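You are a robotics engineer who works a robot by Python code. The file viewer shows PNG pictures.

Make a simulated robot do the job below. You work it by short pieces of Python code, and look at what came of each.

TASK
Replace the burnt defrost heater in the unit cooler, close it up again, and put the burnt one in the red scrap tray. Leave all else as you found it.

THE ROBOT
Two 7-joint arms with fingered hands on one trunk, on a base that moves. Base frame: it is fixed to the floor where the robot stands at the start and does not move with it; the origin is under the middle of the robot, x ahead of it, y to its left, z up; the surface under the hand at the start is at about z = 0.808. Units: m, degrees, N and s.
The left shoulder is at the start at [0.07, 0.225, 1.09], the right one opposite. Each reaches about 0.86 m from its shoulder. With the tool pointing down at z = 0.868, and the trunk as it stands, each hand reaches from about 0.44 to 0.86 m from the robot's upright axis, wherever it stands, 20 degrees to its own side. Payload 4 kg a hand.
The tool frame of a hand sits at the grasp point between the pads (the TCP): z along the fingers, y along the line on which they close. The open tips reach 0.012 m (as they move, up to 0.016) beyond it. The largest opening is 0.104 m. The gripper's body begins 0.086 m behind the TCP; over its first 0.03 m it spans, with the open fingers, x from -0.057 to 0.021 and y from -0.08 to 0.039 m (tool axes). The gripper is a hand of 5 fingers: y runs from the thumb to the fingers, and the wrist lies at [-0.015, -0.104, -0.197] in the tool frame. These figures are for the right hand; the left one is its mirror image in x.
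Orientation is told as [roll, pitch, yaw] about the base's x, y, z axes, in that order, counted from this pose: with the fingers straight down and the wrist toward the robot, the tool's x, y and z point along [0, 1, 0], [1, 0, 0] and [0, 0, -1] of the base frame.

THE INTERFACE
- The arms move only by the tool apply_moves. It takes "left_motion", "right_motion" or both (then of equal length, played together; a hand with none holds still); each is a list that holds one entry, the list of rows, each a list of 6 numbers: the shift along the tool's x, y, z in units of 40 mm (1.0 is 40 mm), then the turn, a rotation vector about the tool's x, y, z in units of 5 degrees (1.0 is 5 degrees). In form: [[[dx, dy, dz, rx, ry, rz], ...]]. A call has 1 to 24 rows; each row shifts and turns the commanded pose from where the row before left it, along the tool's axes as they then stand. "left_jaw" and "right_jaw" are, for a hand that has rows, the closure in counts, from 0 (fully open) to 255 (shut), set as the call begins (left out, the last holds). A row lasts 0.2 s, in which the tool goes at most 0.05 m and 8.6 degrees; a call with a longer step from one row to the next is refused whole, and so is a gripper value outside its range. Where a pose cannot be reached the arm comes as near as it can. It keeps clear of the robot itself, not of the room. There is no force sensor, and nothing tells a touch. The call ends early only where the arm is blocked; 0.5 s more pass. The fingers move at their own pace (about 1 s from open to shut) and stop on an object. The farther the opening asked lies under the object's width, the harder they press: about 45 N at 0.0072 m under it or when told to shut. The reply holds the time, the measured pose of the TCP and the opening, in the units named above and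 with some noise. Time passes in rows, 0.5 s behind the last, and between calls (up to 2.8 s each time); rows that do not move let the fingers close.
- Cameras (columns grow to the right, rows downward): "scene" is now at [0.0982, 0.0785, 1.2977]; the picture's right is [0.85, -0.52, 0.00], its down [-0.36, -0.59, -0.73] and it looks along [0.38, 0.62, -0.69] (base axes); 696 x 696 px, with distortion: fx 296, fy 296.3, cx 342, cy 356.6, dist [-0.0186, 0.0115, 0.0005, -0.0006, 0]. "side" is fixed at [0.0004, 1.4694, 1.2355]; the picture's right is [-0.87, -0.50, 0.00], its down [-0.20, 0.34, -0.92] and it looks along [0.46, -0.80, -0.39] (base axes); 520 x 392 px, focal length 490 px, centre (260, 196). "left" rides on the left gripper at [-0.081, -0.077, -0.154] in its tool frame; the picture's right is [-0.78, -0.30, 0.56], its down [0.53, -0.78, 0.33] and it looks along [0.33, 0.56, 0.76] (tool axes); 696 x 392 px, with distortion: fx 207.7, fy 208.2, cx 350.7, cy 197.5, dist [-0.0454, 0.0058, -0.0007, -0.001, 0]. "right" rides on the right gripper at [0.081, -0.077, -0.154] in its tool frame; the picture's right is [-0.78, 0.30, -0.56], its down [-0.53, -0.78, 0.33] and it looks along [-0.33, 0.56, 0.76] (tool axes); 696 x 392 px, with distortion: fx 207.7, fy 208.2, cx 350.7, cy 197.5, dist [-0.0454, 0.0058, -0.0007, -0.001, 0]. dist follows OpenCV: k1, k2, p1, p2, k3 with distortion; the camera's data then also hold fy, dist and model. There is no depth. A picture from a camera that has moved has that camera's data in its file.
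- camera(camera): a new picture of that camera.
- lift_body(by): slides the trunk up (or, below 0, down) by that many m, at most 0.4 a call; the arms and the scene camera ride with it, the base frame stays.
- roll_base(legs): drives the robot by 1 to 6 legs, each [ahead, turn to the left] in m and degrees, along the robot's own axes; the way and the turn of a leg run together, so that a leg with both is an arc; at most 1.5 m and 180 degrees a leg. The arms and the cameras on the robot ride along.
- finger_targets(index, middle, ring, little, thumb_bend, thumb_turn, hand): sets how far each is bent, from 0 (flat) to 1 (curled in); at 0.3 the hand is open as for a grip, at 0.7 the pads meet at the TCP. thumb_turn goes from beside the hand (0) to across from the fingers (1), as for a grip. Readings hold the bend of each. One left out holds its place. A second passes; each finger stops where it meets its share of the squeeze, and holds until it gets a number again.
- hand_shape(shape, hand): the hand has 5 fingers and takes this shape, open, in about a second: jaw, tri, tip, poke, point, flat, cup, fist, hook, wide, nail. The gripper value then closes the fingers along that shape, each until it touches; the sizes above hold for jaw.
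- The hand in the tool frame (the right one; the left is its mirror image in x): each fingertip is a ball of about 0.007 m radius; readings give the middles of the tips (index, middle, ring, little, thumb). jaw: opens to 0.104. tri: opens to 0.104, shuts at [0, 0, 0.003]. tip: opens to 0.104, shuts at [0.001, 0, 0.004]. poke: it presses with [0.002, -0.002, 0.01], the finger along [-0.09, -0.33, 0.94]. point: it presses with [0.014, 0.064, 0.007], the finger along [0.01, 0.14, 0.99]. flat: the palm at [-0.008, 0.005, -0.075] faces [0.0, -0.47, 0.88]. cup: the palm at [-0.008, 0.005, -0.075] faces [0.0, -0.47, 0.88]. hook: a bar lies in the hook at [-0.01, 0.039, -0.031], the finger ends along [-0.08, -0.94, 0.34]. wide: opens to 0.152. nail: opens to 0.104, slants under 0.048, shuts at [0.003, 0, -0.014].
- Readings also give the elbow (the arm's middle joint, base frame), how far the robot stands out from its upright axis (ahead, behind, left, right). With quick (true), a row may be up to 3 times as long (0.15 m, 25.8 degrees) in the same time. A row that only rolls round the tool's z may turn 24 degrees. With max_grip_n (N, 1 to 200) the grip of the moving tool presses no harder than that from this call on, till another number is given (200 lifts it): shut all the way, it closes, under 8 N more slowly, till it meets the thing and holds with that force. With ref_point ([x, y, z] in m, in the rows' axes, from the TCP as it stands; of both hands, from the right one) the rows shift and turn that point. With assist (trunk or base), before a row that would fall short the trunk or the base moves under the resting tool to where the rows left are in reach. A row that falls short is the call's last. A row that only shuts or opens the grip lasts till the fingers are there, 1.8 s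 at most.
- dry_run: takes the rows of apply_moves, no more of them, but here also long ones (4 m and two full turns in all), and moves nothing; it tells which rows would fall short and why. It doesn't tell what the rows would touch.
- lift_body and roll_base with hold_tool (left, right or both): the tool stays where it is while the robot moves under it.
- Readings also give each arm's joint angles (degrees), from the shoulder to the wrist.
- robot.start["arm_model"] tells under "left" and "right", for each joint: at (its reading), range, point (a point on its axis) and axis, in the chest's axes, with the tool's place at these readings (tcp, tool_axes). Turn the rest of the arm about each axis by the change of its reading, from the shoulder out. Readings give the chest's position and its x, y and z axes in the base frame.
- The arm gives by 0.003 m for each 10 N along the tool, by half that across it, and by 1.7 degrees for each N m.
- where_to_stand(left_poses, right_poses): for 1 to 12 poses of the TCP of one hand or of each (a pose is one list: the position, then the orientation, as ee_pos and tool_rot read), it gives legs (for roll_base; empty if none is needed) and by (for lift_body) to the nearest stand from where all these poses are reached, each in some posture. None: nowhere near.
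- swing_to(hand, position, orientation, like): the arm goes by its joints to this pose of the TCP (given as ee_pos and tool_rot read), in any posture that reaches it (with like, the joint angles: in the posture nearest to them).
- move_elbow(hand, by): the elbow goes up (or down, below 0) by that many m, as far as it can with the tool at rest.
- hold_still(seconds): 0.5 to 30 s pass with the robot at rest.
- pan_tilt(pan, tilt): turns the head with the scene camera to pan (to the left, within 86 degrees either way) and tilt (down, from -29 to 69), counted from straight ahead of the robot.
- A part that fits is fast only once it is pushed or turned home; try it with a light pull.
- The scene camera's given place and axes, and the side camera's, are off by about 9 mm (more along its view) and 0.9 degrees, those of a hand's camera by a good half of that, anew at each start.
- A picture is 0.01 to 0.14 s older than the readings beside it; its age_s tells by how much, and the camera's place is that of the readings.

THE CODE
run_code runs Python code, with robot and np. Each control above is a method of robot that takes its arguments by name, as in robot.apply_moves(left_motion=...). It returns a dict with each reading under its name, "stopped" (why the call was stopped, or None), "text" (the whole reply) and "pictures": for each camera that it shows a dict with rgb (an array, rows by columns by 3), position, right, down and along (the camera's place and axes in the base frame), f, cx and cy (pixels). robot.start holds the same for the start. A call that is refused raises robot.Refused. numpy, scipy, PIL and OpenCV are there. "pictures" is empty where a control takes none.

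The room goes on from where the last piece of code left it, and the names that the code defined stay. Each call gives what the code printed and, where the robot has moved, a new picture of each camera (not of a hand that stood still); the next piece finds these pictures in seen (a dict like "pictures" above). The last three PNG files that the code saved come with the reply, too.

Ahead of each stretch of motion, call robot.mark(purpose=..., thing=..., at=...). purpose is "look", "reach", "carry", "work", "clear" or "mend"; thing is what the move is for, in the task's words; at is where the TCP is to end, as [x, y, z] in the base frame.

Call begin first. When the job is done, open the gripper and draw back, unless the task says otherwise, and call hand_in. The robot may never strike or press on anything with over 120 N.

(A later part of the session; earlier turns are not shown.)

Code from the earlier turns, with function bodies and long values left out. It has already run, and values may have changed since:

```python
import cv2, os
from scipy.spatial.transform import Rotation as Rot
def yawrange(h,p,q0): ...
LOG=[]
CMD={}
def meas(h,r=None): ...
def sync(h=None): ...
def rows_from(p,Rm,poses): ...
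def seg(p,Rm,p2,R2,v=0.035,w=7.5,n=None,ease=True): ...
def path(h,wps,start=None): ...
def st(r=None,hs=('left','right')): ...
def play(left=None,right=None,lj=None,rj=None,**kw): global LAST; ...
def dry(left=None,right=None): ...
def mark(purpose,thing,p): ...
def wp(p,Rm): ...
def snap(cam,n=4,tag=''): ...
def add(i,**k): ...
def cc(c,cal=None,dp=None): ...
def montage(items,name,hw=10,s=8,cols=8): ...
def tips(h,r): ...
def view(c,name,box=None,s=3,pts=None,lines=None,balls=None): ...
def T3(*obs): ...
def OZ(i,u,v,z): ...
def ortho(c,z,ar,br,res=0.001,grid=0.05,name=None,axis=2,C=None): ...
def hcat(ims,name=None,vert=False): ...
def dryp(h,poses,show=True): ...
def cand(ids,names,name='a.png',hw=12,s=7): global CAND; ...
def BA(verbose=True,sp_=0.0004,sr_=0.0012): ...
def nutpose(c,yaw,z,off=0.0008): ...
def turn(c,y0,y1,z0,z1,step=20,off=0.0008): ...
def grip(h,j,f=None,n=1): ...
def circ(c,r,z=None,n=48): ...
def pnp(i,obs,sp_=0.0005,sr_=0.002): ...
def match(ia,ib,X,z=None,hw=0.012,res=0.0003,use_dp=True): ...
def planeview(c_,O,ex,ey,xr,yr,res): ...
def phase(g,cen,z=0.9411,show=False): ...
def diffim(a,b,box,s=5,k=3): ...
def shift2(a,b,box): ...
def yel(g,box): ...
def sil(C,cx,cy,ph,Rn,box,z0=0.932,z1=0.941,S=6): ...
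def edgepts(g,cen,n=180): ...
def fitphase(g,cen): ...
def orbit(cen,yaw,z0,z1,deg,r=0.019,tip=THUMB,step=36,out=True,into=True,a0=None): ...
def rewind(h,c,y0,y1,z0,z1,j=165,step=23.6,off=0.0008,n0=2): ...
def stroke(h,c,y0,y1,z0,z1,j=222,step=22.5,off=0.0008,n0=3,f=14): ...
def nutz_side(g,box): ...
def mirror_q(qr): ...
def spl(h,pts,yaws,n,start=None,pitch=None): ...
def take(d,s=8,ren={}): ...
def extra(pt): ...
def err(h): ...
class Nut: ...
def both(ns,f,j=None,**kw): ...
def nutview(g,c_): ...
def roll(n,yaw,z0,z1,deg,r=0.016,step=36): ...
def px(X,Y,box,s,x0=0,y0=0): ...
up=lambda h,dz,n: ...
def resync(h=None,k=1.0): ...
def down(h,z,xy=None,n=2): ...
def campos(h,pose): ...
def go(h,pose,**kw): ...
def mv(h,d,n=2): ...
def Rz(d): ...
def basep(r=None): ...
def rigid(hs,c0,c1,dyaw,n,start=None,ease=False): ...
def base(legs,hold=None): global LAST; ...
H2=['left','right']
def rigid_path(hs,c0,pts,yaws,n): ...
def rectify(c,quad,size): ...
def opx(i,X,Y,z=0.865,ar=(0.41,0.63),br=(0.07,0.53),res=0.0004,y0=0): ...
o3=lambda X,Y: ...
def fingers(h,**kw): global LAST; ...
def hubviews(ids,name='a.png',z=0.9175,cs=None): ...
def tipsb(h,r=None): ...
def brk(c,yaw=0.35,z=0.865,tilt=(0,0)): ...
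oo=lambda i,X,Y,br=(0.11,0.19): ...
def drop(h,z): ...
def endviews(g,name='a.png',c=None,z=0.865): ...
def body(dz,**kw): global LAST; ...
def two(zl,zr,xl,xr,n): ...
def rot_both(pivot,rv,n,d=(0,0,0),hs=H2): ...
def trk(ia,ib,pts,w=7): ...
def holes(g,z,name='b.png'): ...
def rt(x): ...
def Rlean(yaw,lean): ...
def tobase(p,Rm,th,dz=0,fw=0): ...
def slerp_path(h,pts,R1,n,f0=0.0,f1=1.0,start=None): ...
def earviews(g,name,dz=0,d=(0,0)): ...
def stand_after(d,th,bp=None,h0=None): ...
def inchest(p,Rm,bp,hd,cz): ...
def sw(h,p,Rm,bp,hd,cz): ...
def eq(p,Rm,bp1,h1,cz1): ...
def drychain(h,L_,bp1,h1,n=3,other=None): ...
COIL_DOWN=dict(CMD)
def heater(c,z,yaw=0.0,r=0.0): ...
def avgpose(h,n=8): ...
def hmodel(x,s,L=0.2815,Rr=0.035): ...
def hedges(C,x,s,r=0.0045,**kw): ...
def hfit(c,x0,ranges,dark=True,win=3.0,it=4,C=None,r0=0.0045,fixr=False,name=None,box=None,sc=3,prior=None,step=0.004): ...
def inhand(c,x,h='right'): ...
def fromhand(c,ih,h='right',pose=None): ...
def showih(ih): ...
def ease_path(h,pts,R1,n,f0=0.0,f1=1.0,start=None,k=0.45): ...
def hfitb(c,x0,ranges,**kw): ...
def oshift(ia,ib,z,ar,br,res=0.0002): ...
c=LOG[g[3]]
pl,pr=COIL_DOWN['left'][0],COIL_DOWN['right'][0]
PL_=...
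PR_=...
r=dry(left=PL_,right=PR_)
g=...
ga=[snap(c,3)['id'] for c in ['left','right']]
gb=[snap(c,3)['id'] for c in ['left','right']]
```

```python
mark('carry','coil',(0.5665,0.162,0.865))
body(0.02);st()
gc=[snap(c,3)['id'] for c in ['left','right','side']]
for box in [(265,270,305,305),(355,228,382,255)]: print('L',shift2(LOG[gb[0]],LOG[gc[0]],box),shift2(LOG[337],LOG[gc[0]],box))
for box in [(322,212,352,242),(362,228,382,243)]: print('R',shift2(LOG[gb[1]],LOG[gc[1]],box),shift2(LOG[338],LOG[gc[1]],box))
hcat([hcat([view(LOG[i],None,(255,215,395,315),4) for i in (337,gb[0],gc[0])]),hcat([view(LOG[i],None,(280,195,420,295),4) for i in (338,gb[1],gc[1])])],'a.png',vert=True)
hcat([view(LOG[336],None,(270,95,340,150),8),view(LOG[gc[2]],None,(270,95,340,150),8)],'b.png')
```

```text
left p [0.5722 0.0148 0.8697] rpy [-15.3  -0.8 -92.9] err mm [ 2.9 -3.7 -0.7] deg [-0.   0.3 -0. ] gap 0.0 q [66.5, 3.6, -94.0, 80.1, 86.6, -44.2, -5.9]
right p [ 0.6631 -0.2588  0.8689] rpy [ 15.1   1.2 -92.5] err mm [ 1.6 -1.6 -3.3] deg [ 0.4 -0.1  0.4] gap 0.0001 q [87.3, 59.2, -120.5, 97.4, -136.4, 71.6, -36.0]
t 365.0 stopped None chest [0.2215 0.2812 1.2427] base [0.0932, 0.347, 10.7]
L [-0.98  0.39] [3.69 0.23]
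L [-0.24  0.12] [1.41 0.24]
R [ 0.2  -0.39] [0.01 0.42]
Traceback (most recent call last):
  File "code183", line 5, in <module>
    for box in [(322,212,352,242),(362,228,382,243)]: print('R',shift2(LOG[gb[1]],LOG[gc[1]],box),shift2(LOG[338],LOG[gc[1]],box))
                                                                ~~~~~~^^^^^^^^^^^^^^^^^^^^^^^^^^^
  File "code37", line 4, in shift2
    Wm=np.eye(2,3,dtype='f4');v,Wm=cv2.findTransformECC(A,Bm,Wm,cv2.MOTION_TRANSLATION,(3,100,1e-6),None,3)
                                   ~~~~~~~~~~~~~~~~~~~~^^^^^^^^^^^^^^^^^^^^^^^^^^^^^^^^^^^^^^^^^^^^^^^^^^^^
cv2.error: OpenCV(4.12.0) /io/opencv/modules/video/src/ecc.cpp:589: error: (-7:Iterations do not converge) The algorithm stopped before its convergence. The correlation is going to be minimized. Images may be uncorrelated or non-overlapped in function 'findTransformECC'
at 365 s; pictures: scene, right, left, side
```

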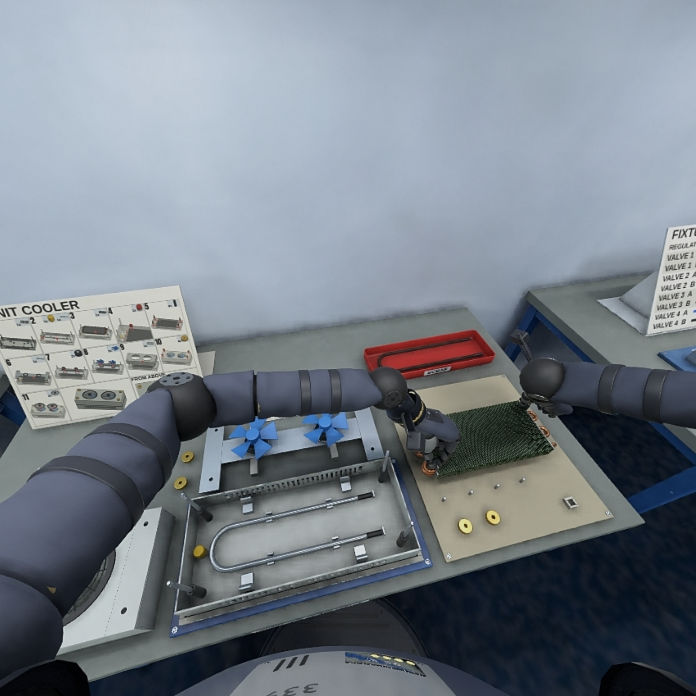

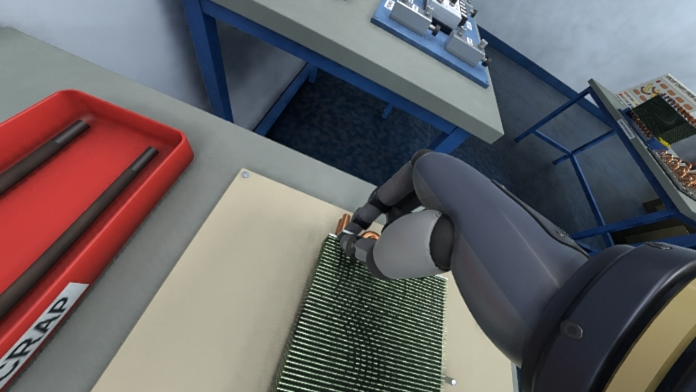

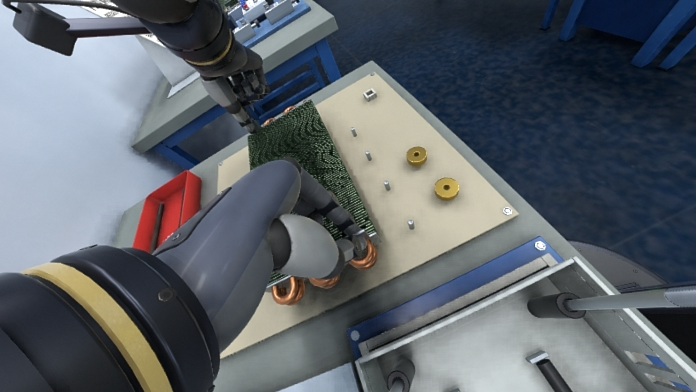

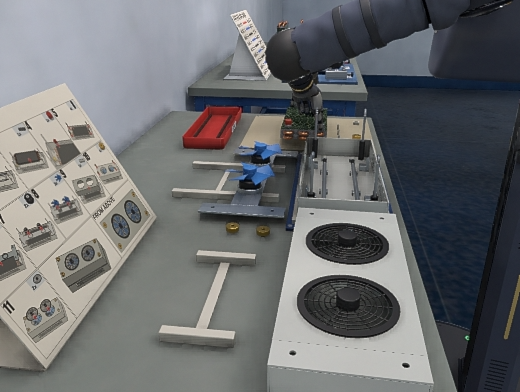

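```python
body(0.135)
c0=(CMD['left'][0]+CMD['right'][0])/2
P=rigid_path(H2,c0,[(0.6665,0.190,c0[2])],[-12.3],14)
r=dry(**P)
if 'every row is in reach' in r['text']:
    play(**P);st()
    base([[-0.16,12.2]]);st()
    g=[snap(c,4)['id'] for c in ['scene','side','left','right']];print(g)
    view(LOG[g[1]],'b.png',(220,40,440,260),4)
```

```text
every row is in reach
left fingertips at the last pose, as now bent (base frame): [[0.47, 0.553, 1.002], [0.494, 0.564, 1.06], [0.511, 0.57, 1.061], [0.524, 0.573, 1.063], [0.469, 0.564, 1.003]]
right fingertips at the last pose, as now bent (base frame): [[0.615, 0.302, 1.003], [0.588, 0.304, 1.06], [0.57, 0.304, 1.063], [0.557, 0.302, 1.065], [0.611, 0.313, 1.005]]
left p [0.6518 0.3311 1.0062] rpy [ -15.1   -0.7 -105. ] err mm [ 1.  -3.4  0.8] deg [0.1 0.1 0.2] gap 0.0 q [62.5, 48.6, -86.3, 96.3, 110.5, -60.9, -53.9]
right p [0.6824 0.0444 1.0056] rpy [  15.     1.3 -105. ] err mm [ 0.3 -1.1 -1.6] deg [ 0.5 -0.2  0.2] gap 0.0001 q [80.4, 17.9, -111.6, 95.7, -117.8, 102.2, 1.8]
t 370.6 stopped None chest [0.2189 0.2812 1.3828] base [0.0932, 0.347, 10.7]
base [0.0546 0.2968 0.    ] 0.09999999999999787 None
left p [0.4716 0.4395 1.005 ] rpy [-15.4  -0.7 -92.7] err mm [ 7.   2.1 -0.4] deg [0.1 0.4 0.3] gap 0.0 q [62.5, 48.5, -86.3, 96.3, 110.5, -61.0, -53.9]
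right p [0.563  0.1647 1.0048] rpy [ 15.2   1.  -92.5] err mm [ 6.7  3.2 -2.4] deg [ 0.2 -0.2  0.5] gap 0.0001 q [80.4, 17.8, -111.7, 95.7, -117.9, 102.2, 2.0]
t 372.7 stopped None chest [0.0595 0.2976 1.3817] base [-0.0647, 0.2948, 22.9]
[410, 411, 412, 413]
at 373 s; pictures: scene, right, left, side, b.png
```

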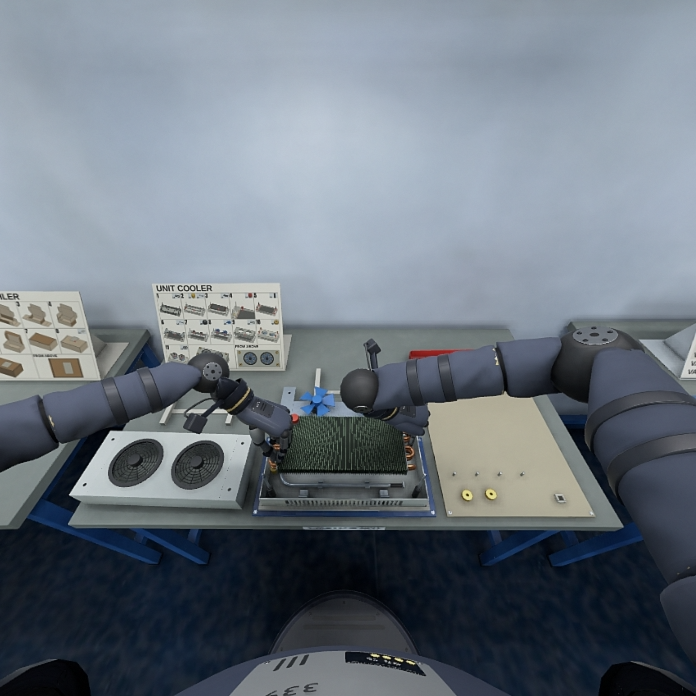

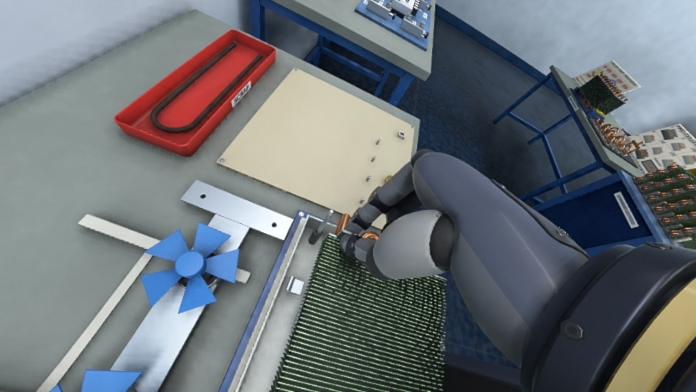

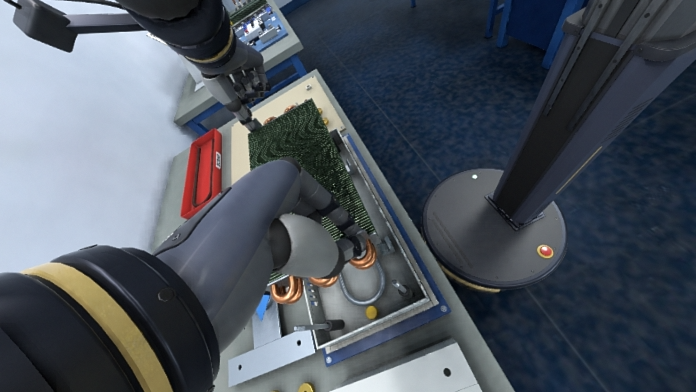

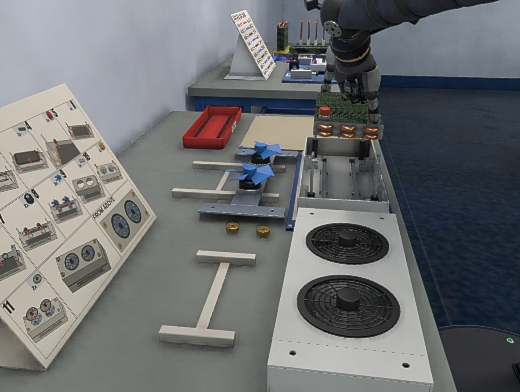

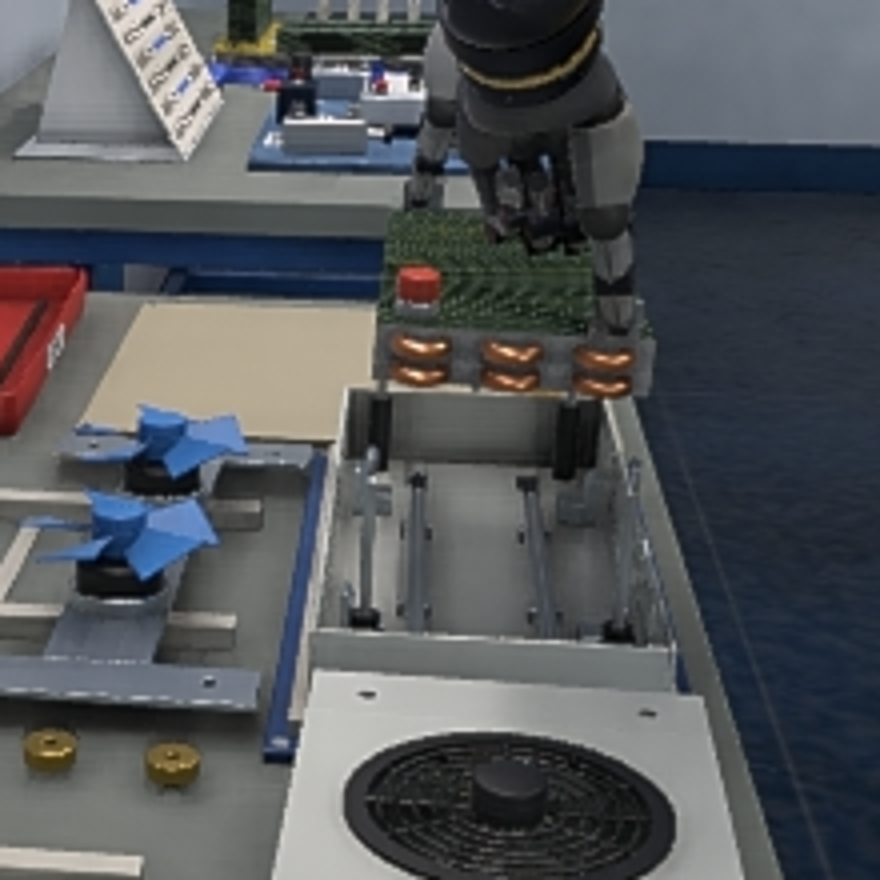

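```python
body(-0.098);resync(None,0.9);st()
g=[snap(c,5)['id'] for c in ['scene','side','left','right']];print(g)
hcat([hcat([view(LOG[i],None,(320,200,460,360),5) for i in (318,g[2])]),hcat([view(LOG[i],None,(270,160,410,320),5) for i in (319,g[3])])],'a.png',vert=True)
hcat([view(LOG[i],None,(295,125,395,215),7) for i in (317,g[1])],'b.png')
```

```text
left p [0.4705 0.439  0.9083] rpy [-15.2  -0.7 -92.5] err mm [0.6 0.2 0.1] deg [0.1 0.2 0.5] gap 0.0 q [62.5, 48.6, -86.4, 96.4, 110.5, -60.9, -53.9]
right p [0.5618 0.1655 0.9093] rpy [ 15.3   1.3 -92.6] err mm [0.6 0.4 0. ] deg [ 0.5 -0.3  0.4] gap 0.0001 q [80.2, 17.8, -111.5, 95.7, -118.0, 102.4, 1.9]
t 374.4 stopped None chest [0.0587 0.2966 1.2835] base [-0.0647, 0.2948, 22.9]
[414, 415, 416, 417]
at 374 s; pictures: scene, right, left, side, a.png, b.png
```

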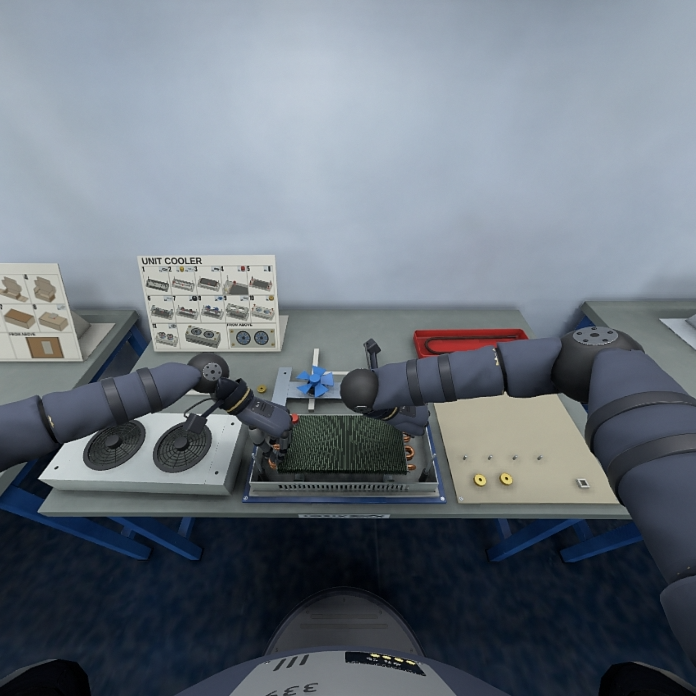

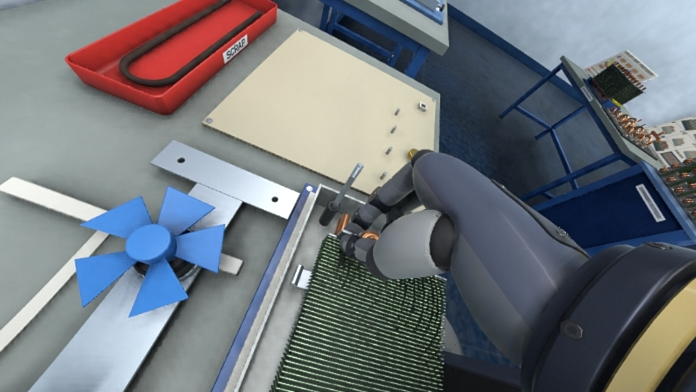

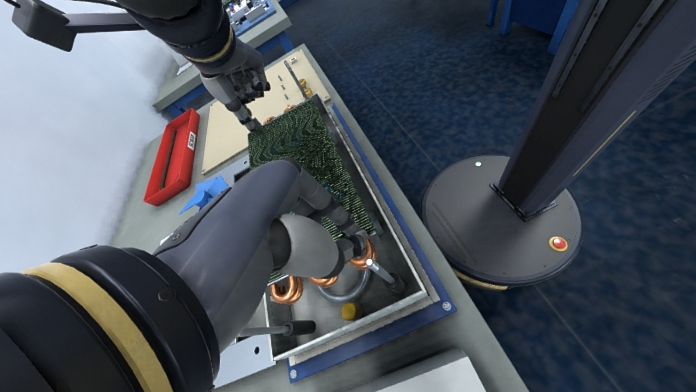

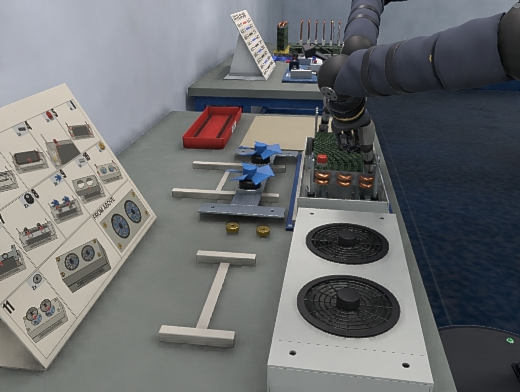

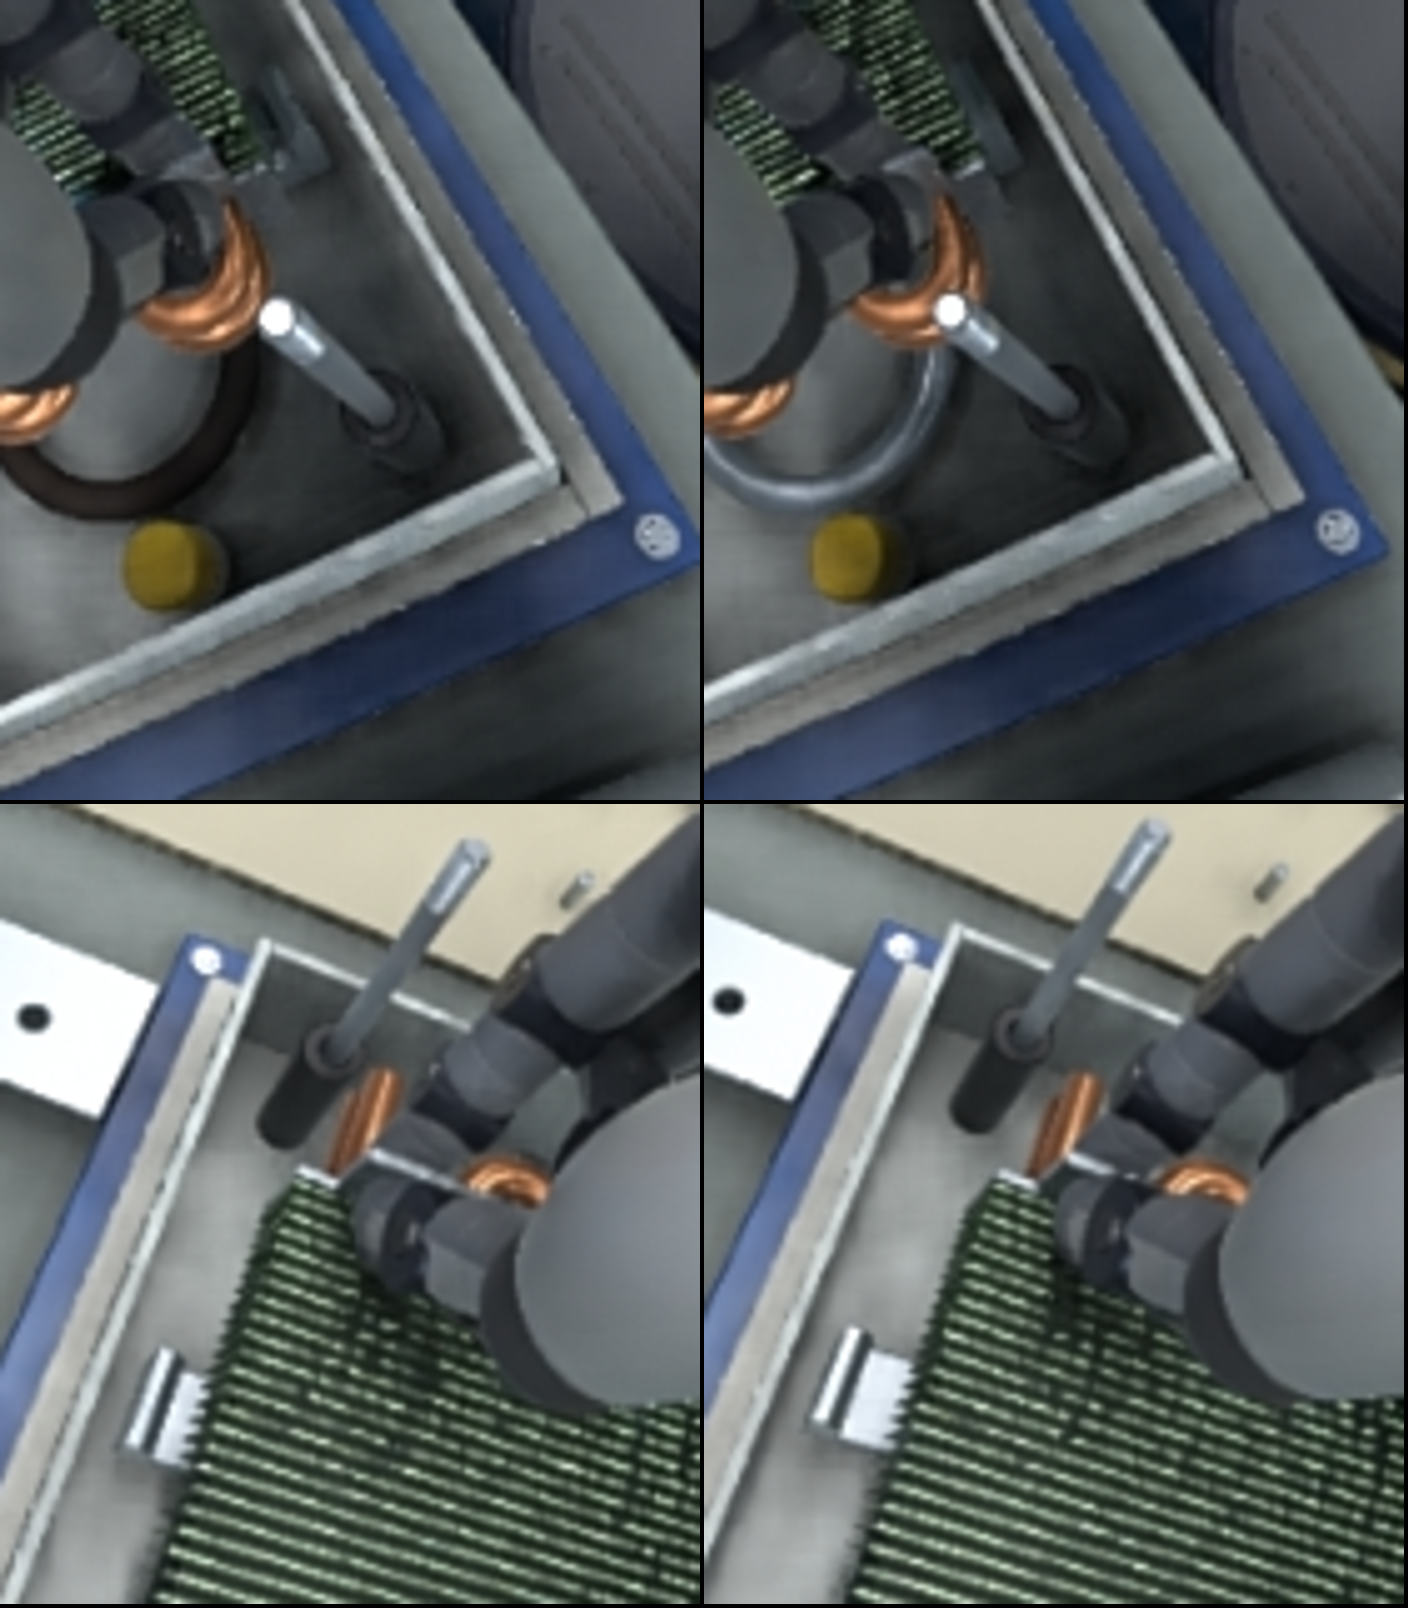

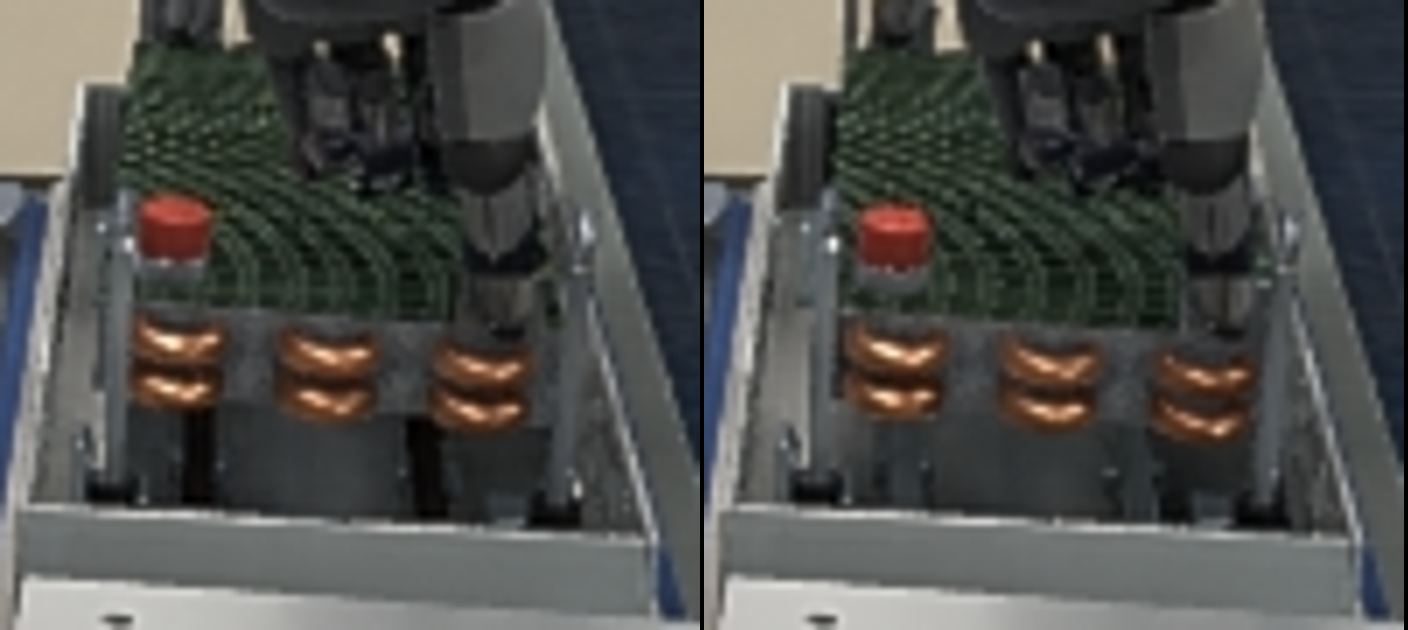

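```python
def oshift(ia,ib,z,ar,br,res=0.0002,init=(0,0),show=None,dz=0):
    A_=ortho(LOG[ia],z,ar,br,res,0);B_=ortho(LOG[ib],z+dz,(ar[0]+init[0],ar[1]+init[0]),(br[0]+init[1],br[1]+init[1]),res,0)
    A=np.array(A_).astype('f4').mean(2);Bm=np.array(B_).astype('f4').mean(2);n0=min(A.shape[0],Bm.shape[0]);n1=min(A.shape[1],Bm.shape[1]);A=A[:n0,:n1].copy();Bm=Bm[:n0,:n1].copy()
    if show is not None: show.append(hcat([A_,B_]))
    try:
        Wm=np.eye(2,3,dtype='f4');v,Wm=cv2.findTransformECC(A,Bm,Wm,cv2.MOTION_TRANSLATION,(3,200,1e-6),None,5)
    except Exception: return None
    return (np.array([-Wm[1,2],-Wm[0,2]])*res*1000+np.array(init)*1000).round(2),round(v,3)
S=[]
def coilcmp(gl,gr,dz=0,init=(-0.005,0.003),S=None):
    print('L coil rear bend',oshift(318,gl,0.888,(0.548,0.59),(0.44,0.465),init=init,show=S,dz=dz))
    print('L coil mid bend',oshift(318,gl,0.888,(0.50,0.54),(0.447,0.462),init=init,show=S,dz=dz))
    print('L nest screw',oshift(318,gl,0.806,(0.405,0.435),(0.50,0.53),show=S))
    print('L BL spacer',oshift(318,gl,0.862,(0.565,0.592),(0.465,0.49),show=S))
    print('R coil stub',oshift(319,gr,0.888,(0.574,0.595),(0.135,0.168),init=init,show=S,dz=dz))
    print('R tab',oshift(319,gr,0.841,(0.586,0.599),(0.183,0.215),show=S))
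    print('R BR spacer',oshift(319,gr,0.862,(0.57,0.592),(0.108,0.132),show=S))
coilcmp(416,417,S=S)
hcat(S,'a.png',vert=True)
print(shift2(LOG[317],LOG[415],(312,150,330,168)),shift2(LOG[317],LOG[415],(314,168,372,188)))
```

```text
L coil rear bend (array([-6.25,  4.7 ]), 0.654)
L coil mid bend (array([-5.3 ,  4.43]), 0.851)
L nest screw (array([0.02, 0.98]), 0.979)
L BL spacer (array([-0.01,  1.39]), 0.975)
R coil stub (array([-4.37,  2.75]), 0.813)
R tab (array([-0.75, -0.6 ]), 0.982)
R BR spacer (array([-0.53, -0.25]), 0.885)
[0.16 0.76] [2.62 1.39]
at 374 s; pictures: a.png
```

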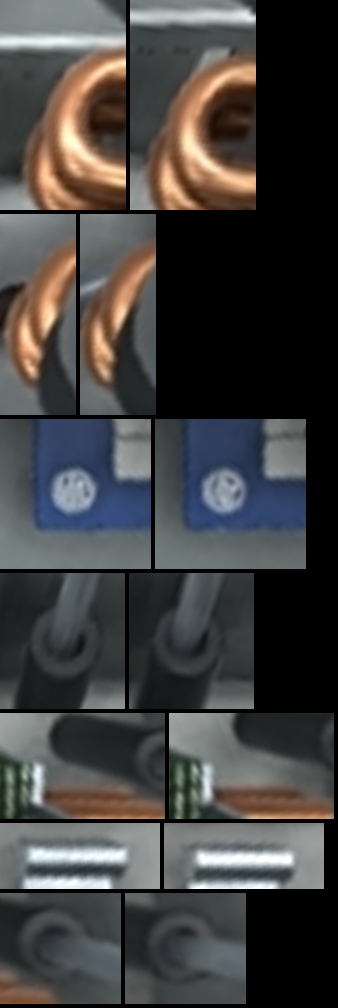

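```python
play(left=mv('left',(0.0055,-0.0033,-0.018),3),right=mv('right',(0.004,-0.0033,-0.018),3));st()
g=[snap(c,5)['id'] for c in ['scene','side','left','right']];print(g)
S=[];coilcmp(g[2],g[3],dz=-0.0175,init=(0,0),S=S)
hcat([view(LOG[g[2]],None,(320,200,460,360),5),view(LOG[g[3]],None,(270,160,410,320),5)],'a.png')
hcat([view(LOG[i],None,(295,125,395,215),7) for i in (317,g[1])],'b.png')
```

```text
left p [0.4764 0.4362 0.8882] rpy [-15.2  -0.7 -92.7] err mm [ 1.   0.7 -2. ] deg [0.1 0.2 0.3] gap 0.0 q [60.8, 46.5, -86.4, 93.0, 110.1, -60.3, -55.9]
right p [0.5674 0.1619 0.8905] rpy [ 15.2   1.1 -92.5] err mm [ 2.1  0.1 -0.8] deg [ 0.3 -0.2  0.5] gap 0.0001 q [78.6, 17.4, -112.7, 93.1, -119.6, 100.3, 1.2]
t 375.6 stopped None chest [0.0592 0.2966 1.2835] base [-0.0647, 0.2948, 22.9]
[418, 419, 420, 421]
L coil rear bend (array([-2.39,  1.76]), 0.581)
L coil mid bend (array([-0.59,  1.88]), 0.775)
L nest screw (array([0.59, 1.25]), 0.976)
L BL spacer (array([-0.74,  1.61]), 0.95)
R coil stub (array([ 0.49, -1.7 ]), 0.769)
R tab (array([-0.15, -1.71]), 0.969)
R BR spacer (array([ 0.01, -1.36]), 0.848)
at 376 s; pictures: scene, right, left, side, a.png, b.png
```

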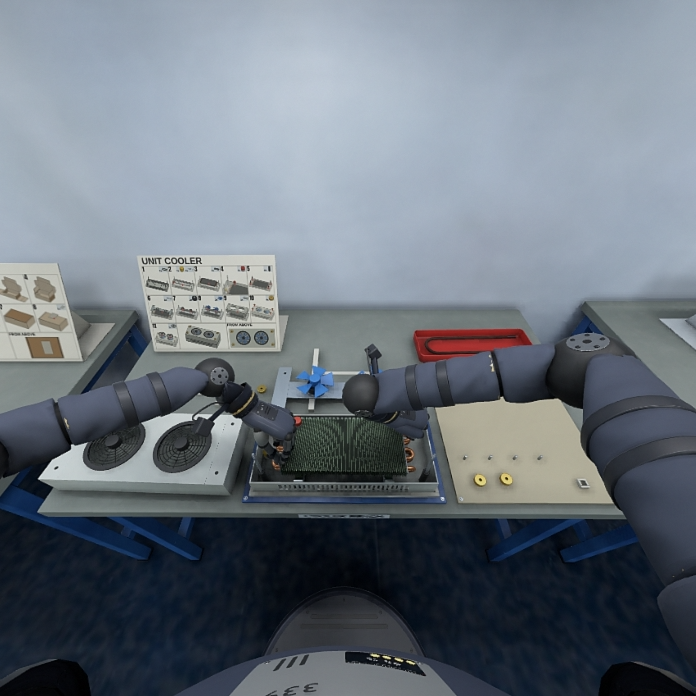

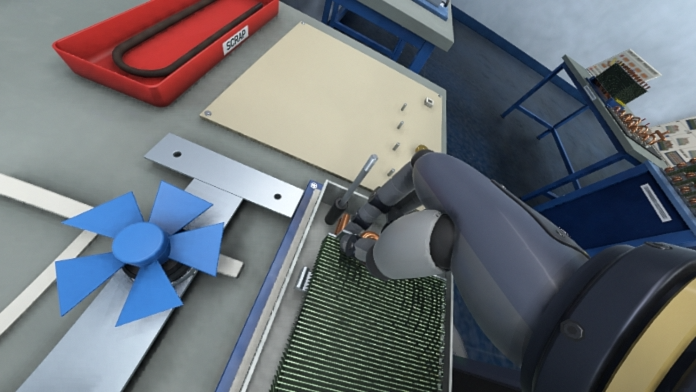

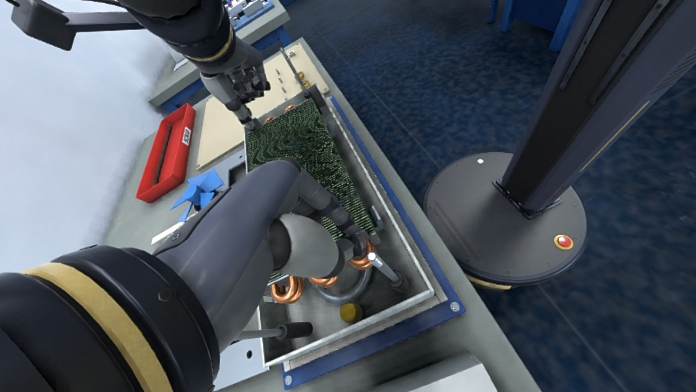

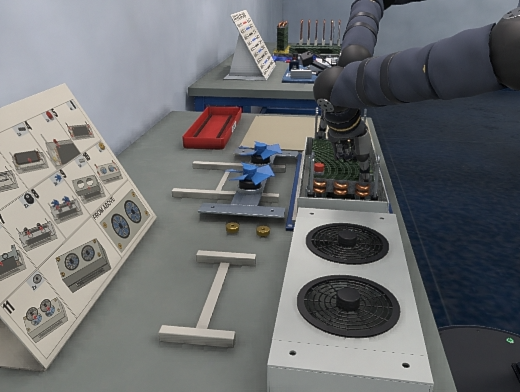

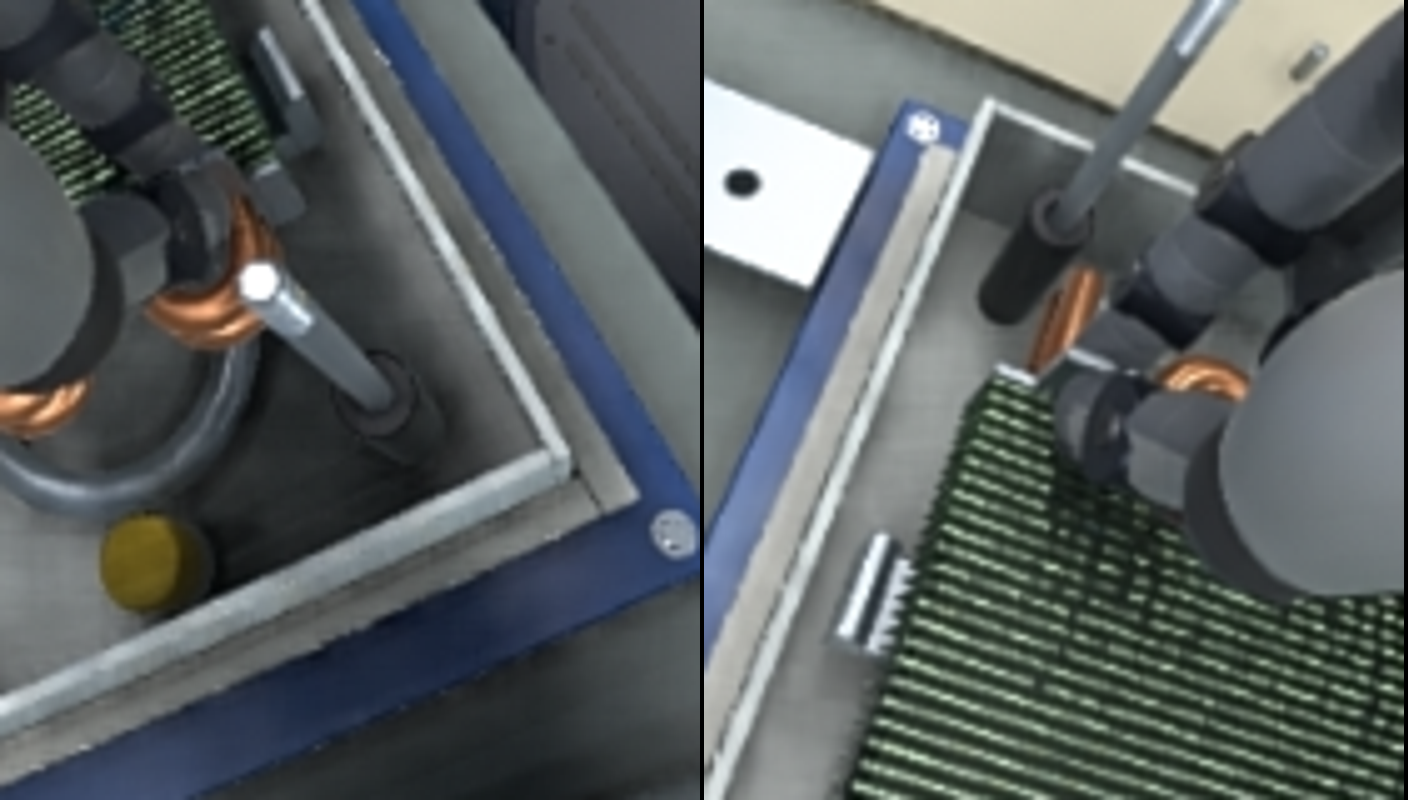

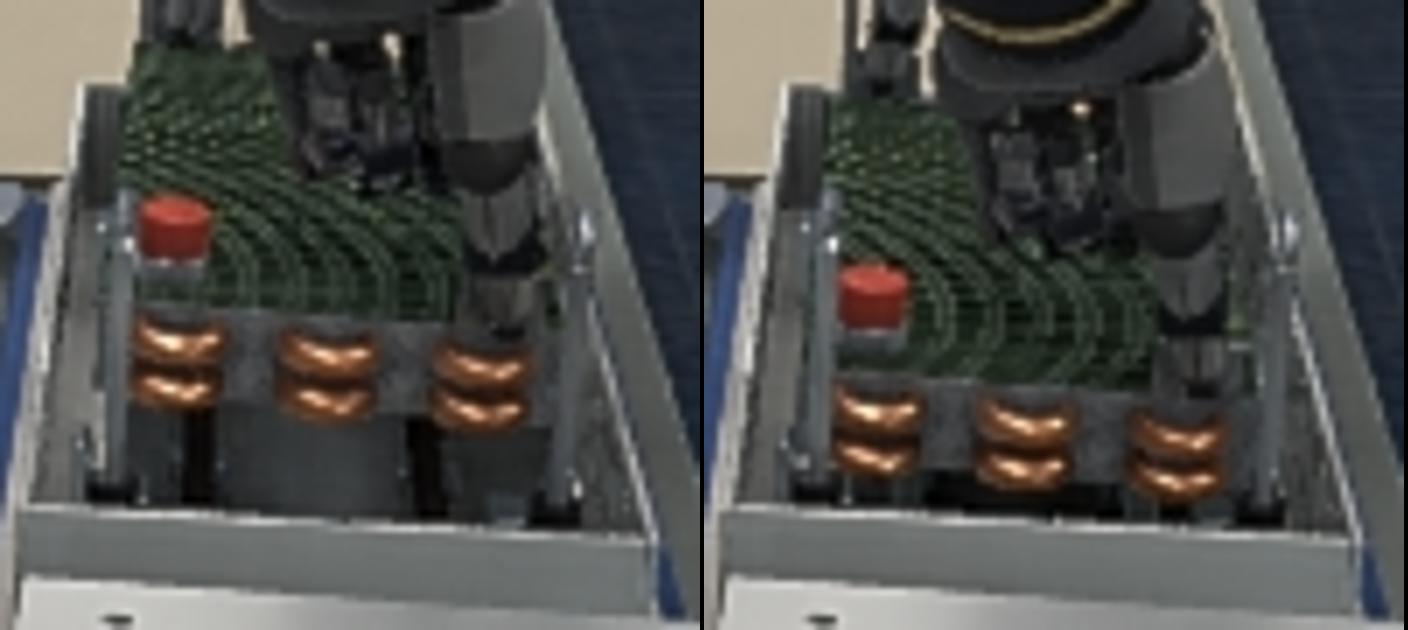

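```python
body(-0.0255);st()
g=[snap(c,5)['id'] for c in ['scene','side','left','right']];print(g)
for i in range(292,316):
    c=LOG[i];print(i,c['cam'],meas('left',c['r'])[0].round(4),meas('right',c['r'])[0].round(4),c['r']['left_finger_gap'])
```

```text
left p [0.4754 0.4352 0.8672] rpy [-15.1  -0.8 -92.6] err mm [-0.  -0.3  2.5] deg [-0.   0.1  0.4] gap 0.0 q [61.0, 46.5, -86.4, 92.9, 110.3, -60.4, -55.9]
right p [0.5656 0.1613 0.8665] rpy [ 15.4   1.1 -92.6] err mm [ 0.3 -0.5  0.7] deg [ 0.3 -0.4  0.4] gap 0.0001 q [78.6, 17.4, -112.7, 93.1, -119.7, 100.3, 1.3]
t 376.5 stopped None chest [0.0581 0.297  1.2606] base [-0.0647, 0.2948, 22.9]
[422, 423, 424, 425]
292 side [0.7131 0.4468 0.8158] [0.7132 0.1512 0.8149] 0.0751
293 left [0.7131 0.4468 0.8158] [0.7132 0.1512 0.8149] 0.0751
294 right [0.7131 0.4468 0.8158] [0.7132 0.1512 0.8149] 0.0751
295 scene [0.7131 0.4468 0.8158] [0.7132 0.1512 0.8149] 0.0751
296 scene [0.4794 0.4355 0.897 ] [0.5614 0.1636 0.8957] 0.0249
297 side [0.4794 0.4355 0.897 ] [0.5614 0.1636 0.8957] 0.0249
298 left [0.4794 0.4355 0.897 ] [0.5614 0.1636 0.8957] 0.0249
299 right [0.4794 0.4355 0.897 ] [0.5614 0.1636 0.8957] 0.0249
300 scene [0.4749 0.4364 0.8649] [0.5654 0.1629 0.8648] 0.0249
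301 side [0.4749 0.4364 0.8649] [0.5654 0.1629 0.8648] 0.0249
302 left [0.4749 0.4364 0.8649] [0.5654 0.1629 0.8648] 0.0249
303 right [0.4749 0.4364 0.8649] [0.5654 0.1629 0.8648] 0.0249
304 scene [0.4739 0.437  0.8657] [0.5662 0.1625 0.8642] 0.0009
305 side [0.4739 0.437  0.8657] [0.5662 0.1625 0.8642] 0.0009
306 left [0.4739 0.437  0.8657] [0.5662 0.1625 0.8642] 0.0009
307 right [0.4739 0.437  0.8657] [0.5662 0.1625 0.8642] 0.0009
308 scene [0.475  0.4359 0.8762] [0.5667 0.1618 0.8771] 0.0006
309 side [0.475  0.4359 0.8762] [0.5667 0.1618 0.8771] 0.0006
310 left [0.475  0.4359 0.8762] [0.5667 0.1618 0.8771] 0.0006
311 right [0.475  0.4359 0.8762] [0.5667 0.1618 0.8771] 0.0006
312 scene [0.4744 0.4371 0.9073] [0.5665 0.1619 0.9072] 0.0001
313 side [0.4744 0.4371 0.9073] [0.5665 0.1619 0.9072] 0.0001
314 left [0.4744 0.4371 0.9073] [0.5665 0.1619 0.9072] 0.0001
315 right [0.4744 0.4371 0.9073] [0.5665 0.1619 0.9072] 0.0001
at 376 s; pictures: scene, right, left, side
```

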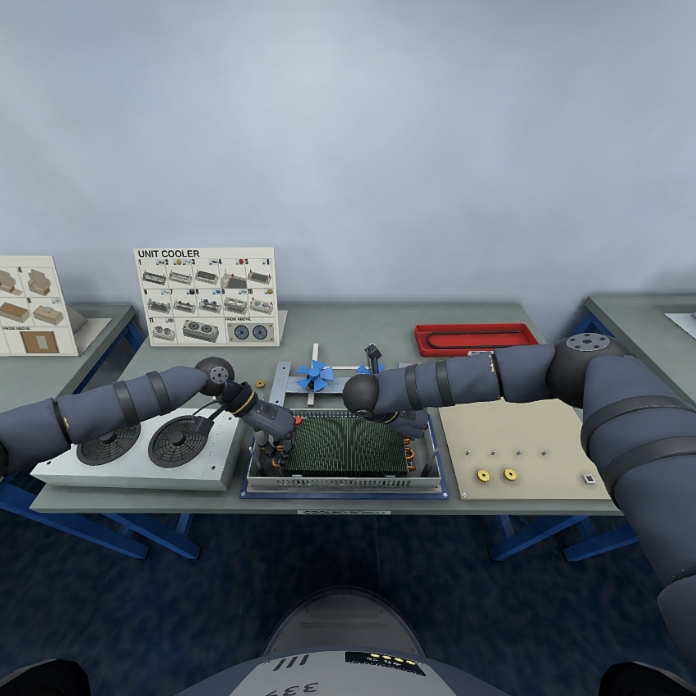

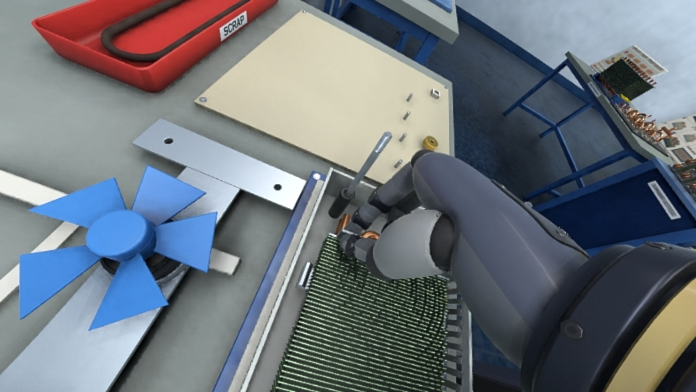

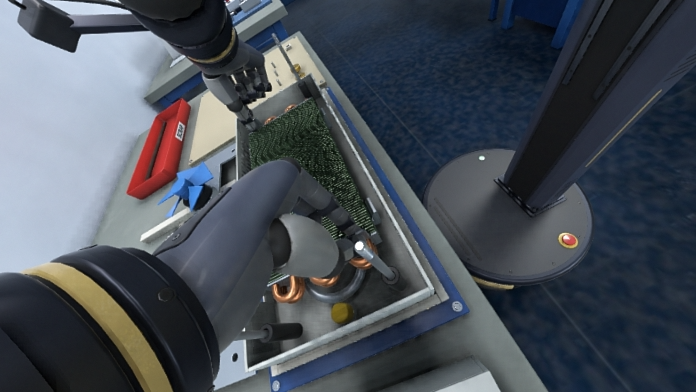

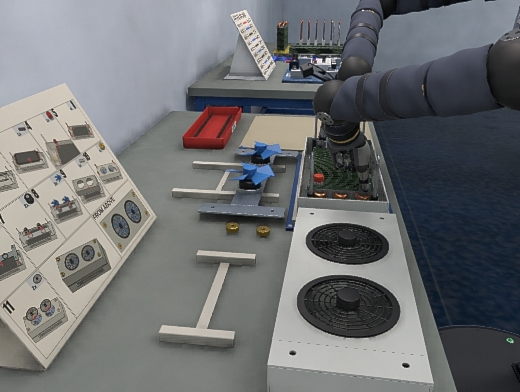

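```python
def coilseat(gs,gl,gr,S=None,refs=(301,302,303)):
    rs,rl,rr_=refs
    print('side sensor',shift2(LOG[rs],LOG[gs],(313,170,328,186)),'bends',shift2(LOG[rs],LOG[gs],(314,188,352,198)),'rim',shift2(LOG[rs],LOG[gs],(300,196,392,212)))
    print('L coil rear bend',oshift(rl,gl,0.846,(0.548,0.59),(0.44,0.465),show=S))
    print('L nest screw',oshift(rl,gl,0.806,(0.405,0.435),(0.50,0.53),show=S))
    print('L plug',oshift(rl,gl,0.835,(0.505,0.535),(0.465,0.495),show=S))
    print('R coil stub',oshift(rr_,gr,0.846,(0.574,0.595),(0.135,0.168),show=S))
    print('R tab',oshift(rr_,gr,0.841,(0.586,0.599),(0.183,0.215),show=S))
    print('R BR spacer',oshift(rr_,gr,0.862,(0.57,0.592),(0.108,0.132),show=S))
coilseat(423,424,425,refs=(305,306,307))
hcat([hcat([view(LOG[i],None,(255,200,425,340),4) for i in (306,424)]),hcat([view(LOG[i],None,(270,170,440,310),4) for i in (307,425)])],'a.png',vert=True)
hcat([view(LOG[i],None,(295,135,395,215),7) for i in (305,423)],'b.png')
for box in [(265,270,305,305),(355,228,382,255)]: print('L',shift2(LOG[420],LOG[424],box))
print(shift2(LOG[421],LOG[425],(322,212,352,242)))
```

```text
side sensor [-0.5  -0.25] bends [-0.6  -0.25] rim [-0.18 -0.01]
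L coil rear bend (array([ 0.01, -0.49]), 0.966)
L nest screw (array([-0.21,  0.11]), 0.978)
L plug (array([16.46,  1.21]), 0.499)
R coil stub (array([-0.19,  0.09]), 0.672)
R tab (array([-0.24, -1.52]), 0.97)
R BR spacer (array([-0.4 , -1.59]), 0.979)
L [ 1.56 -0.31]
L [-26.34   4.47]
[ 0.61 -0.17]
at 376 s; pictures: a.png, b.png
```

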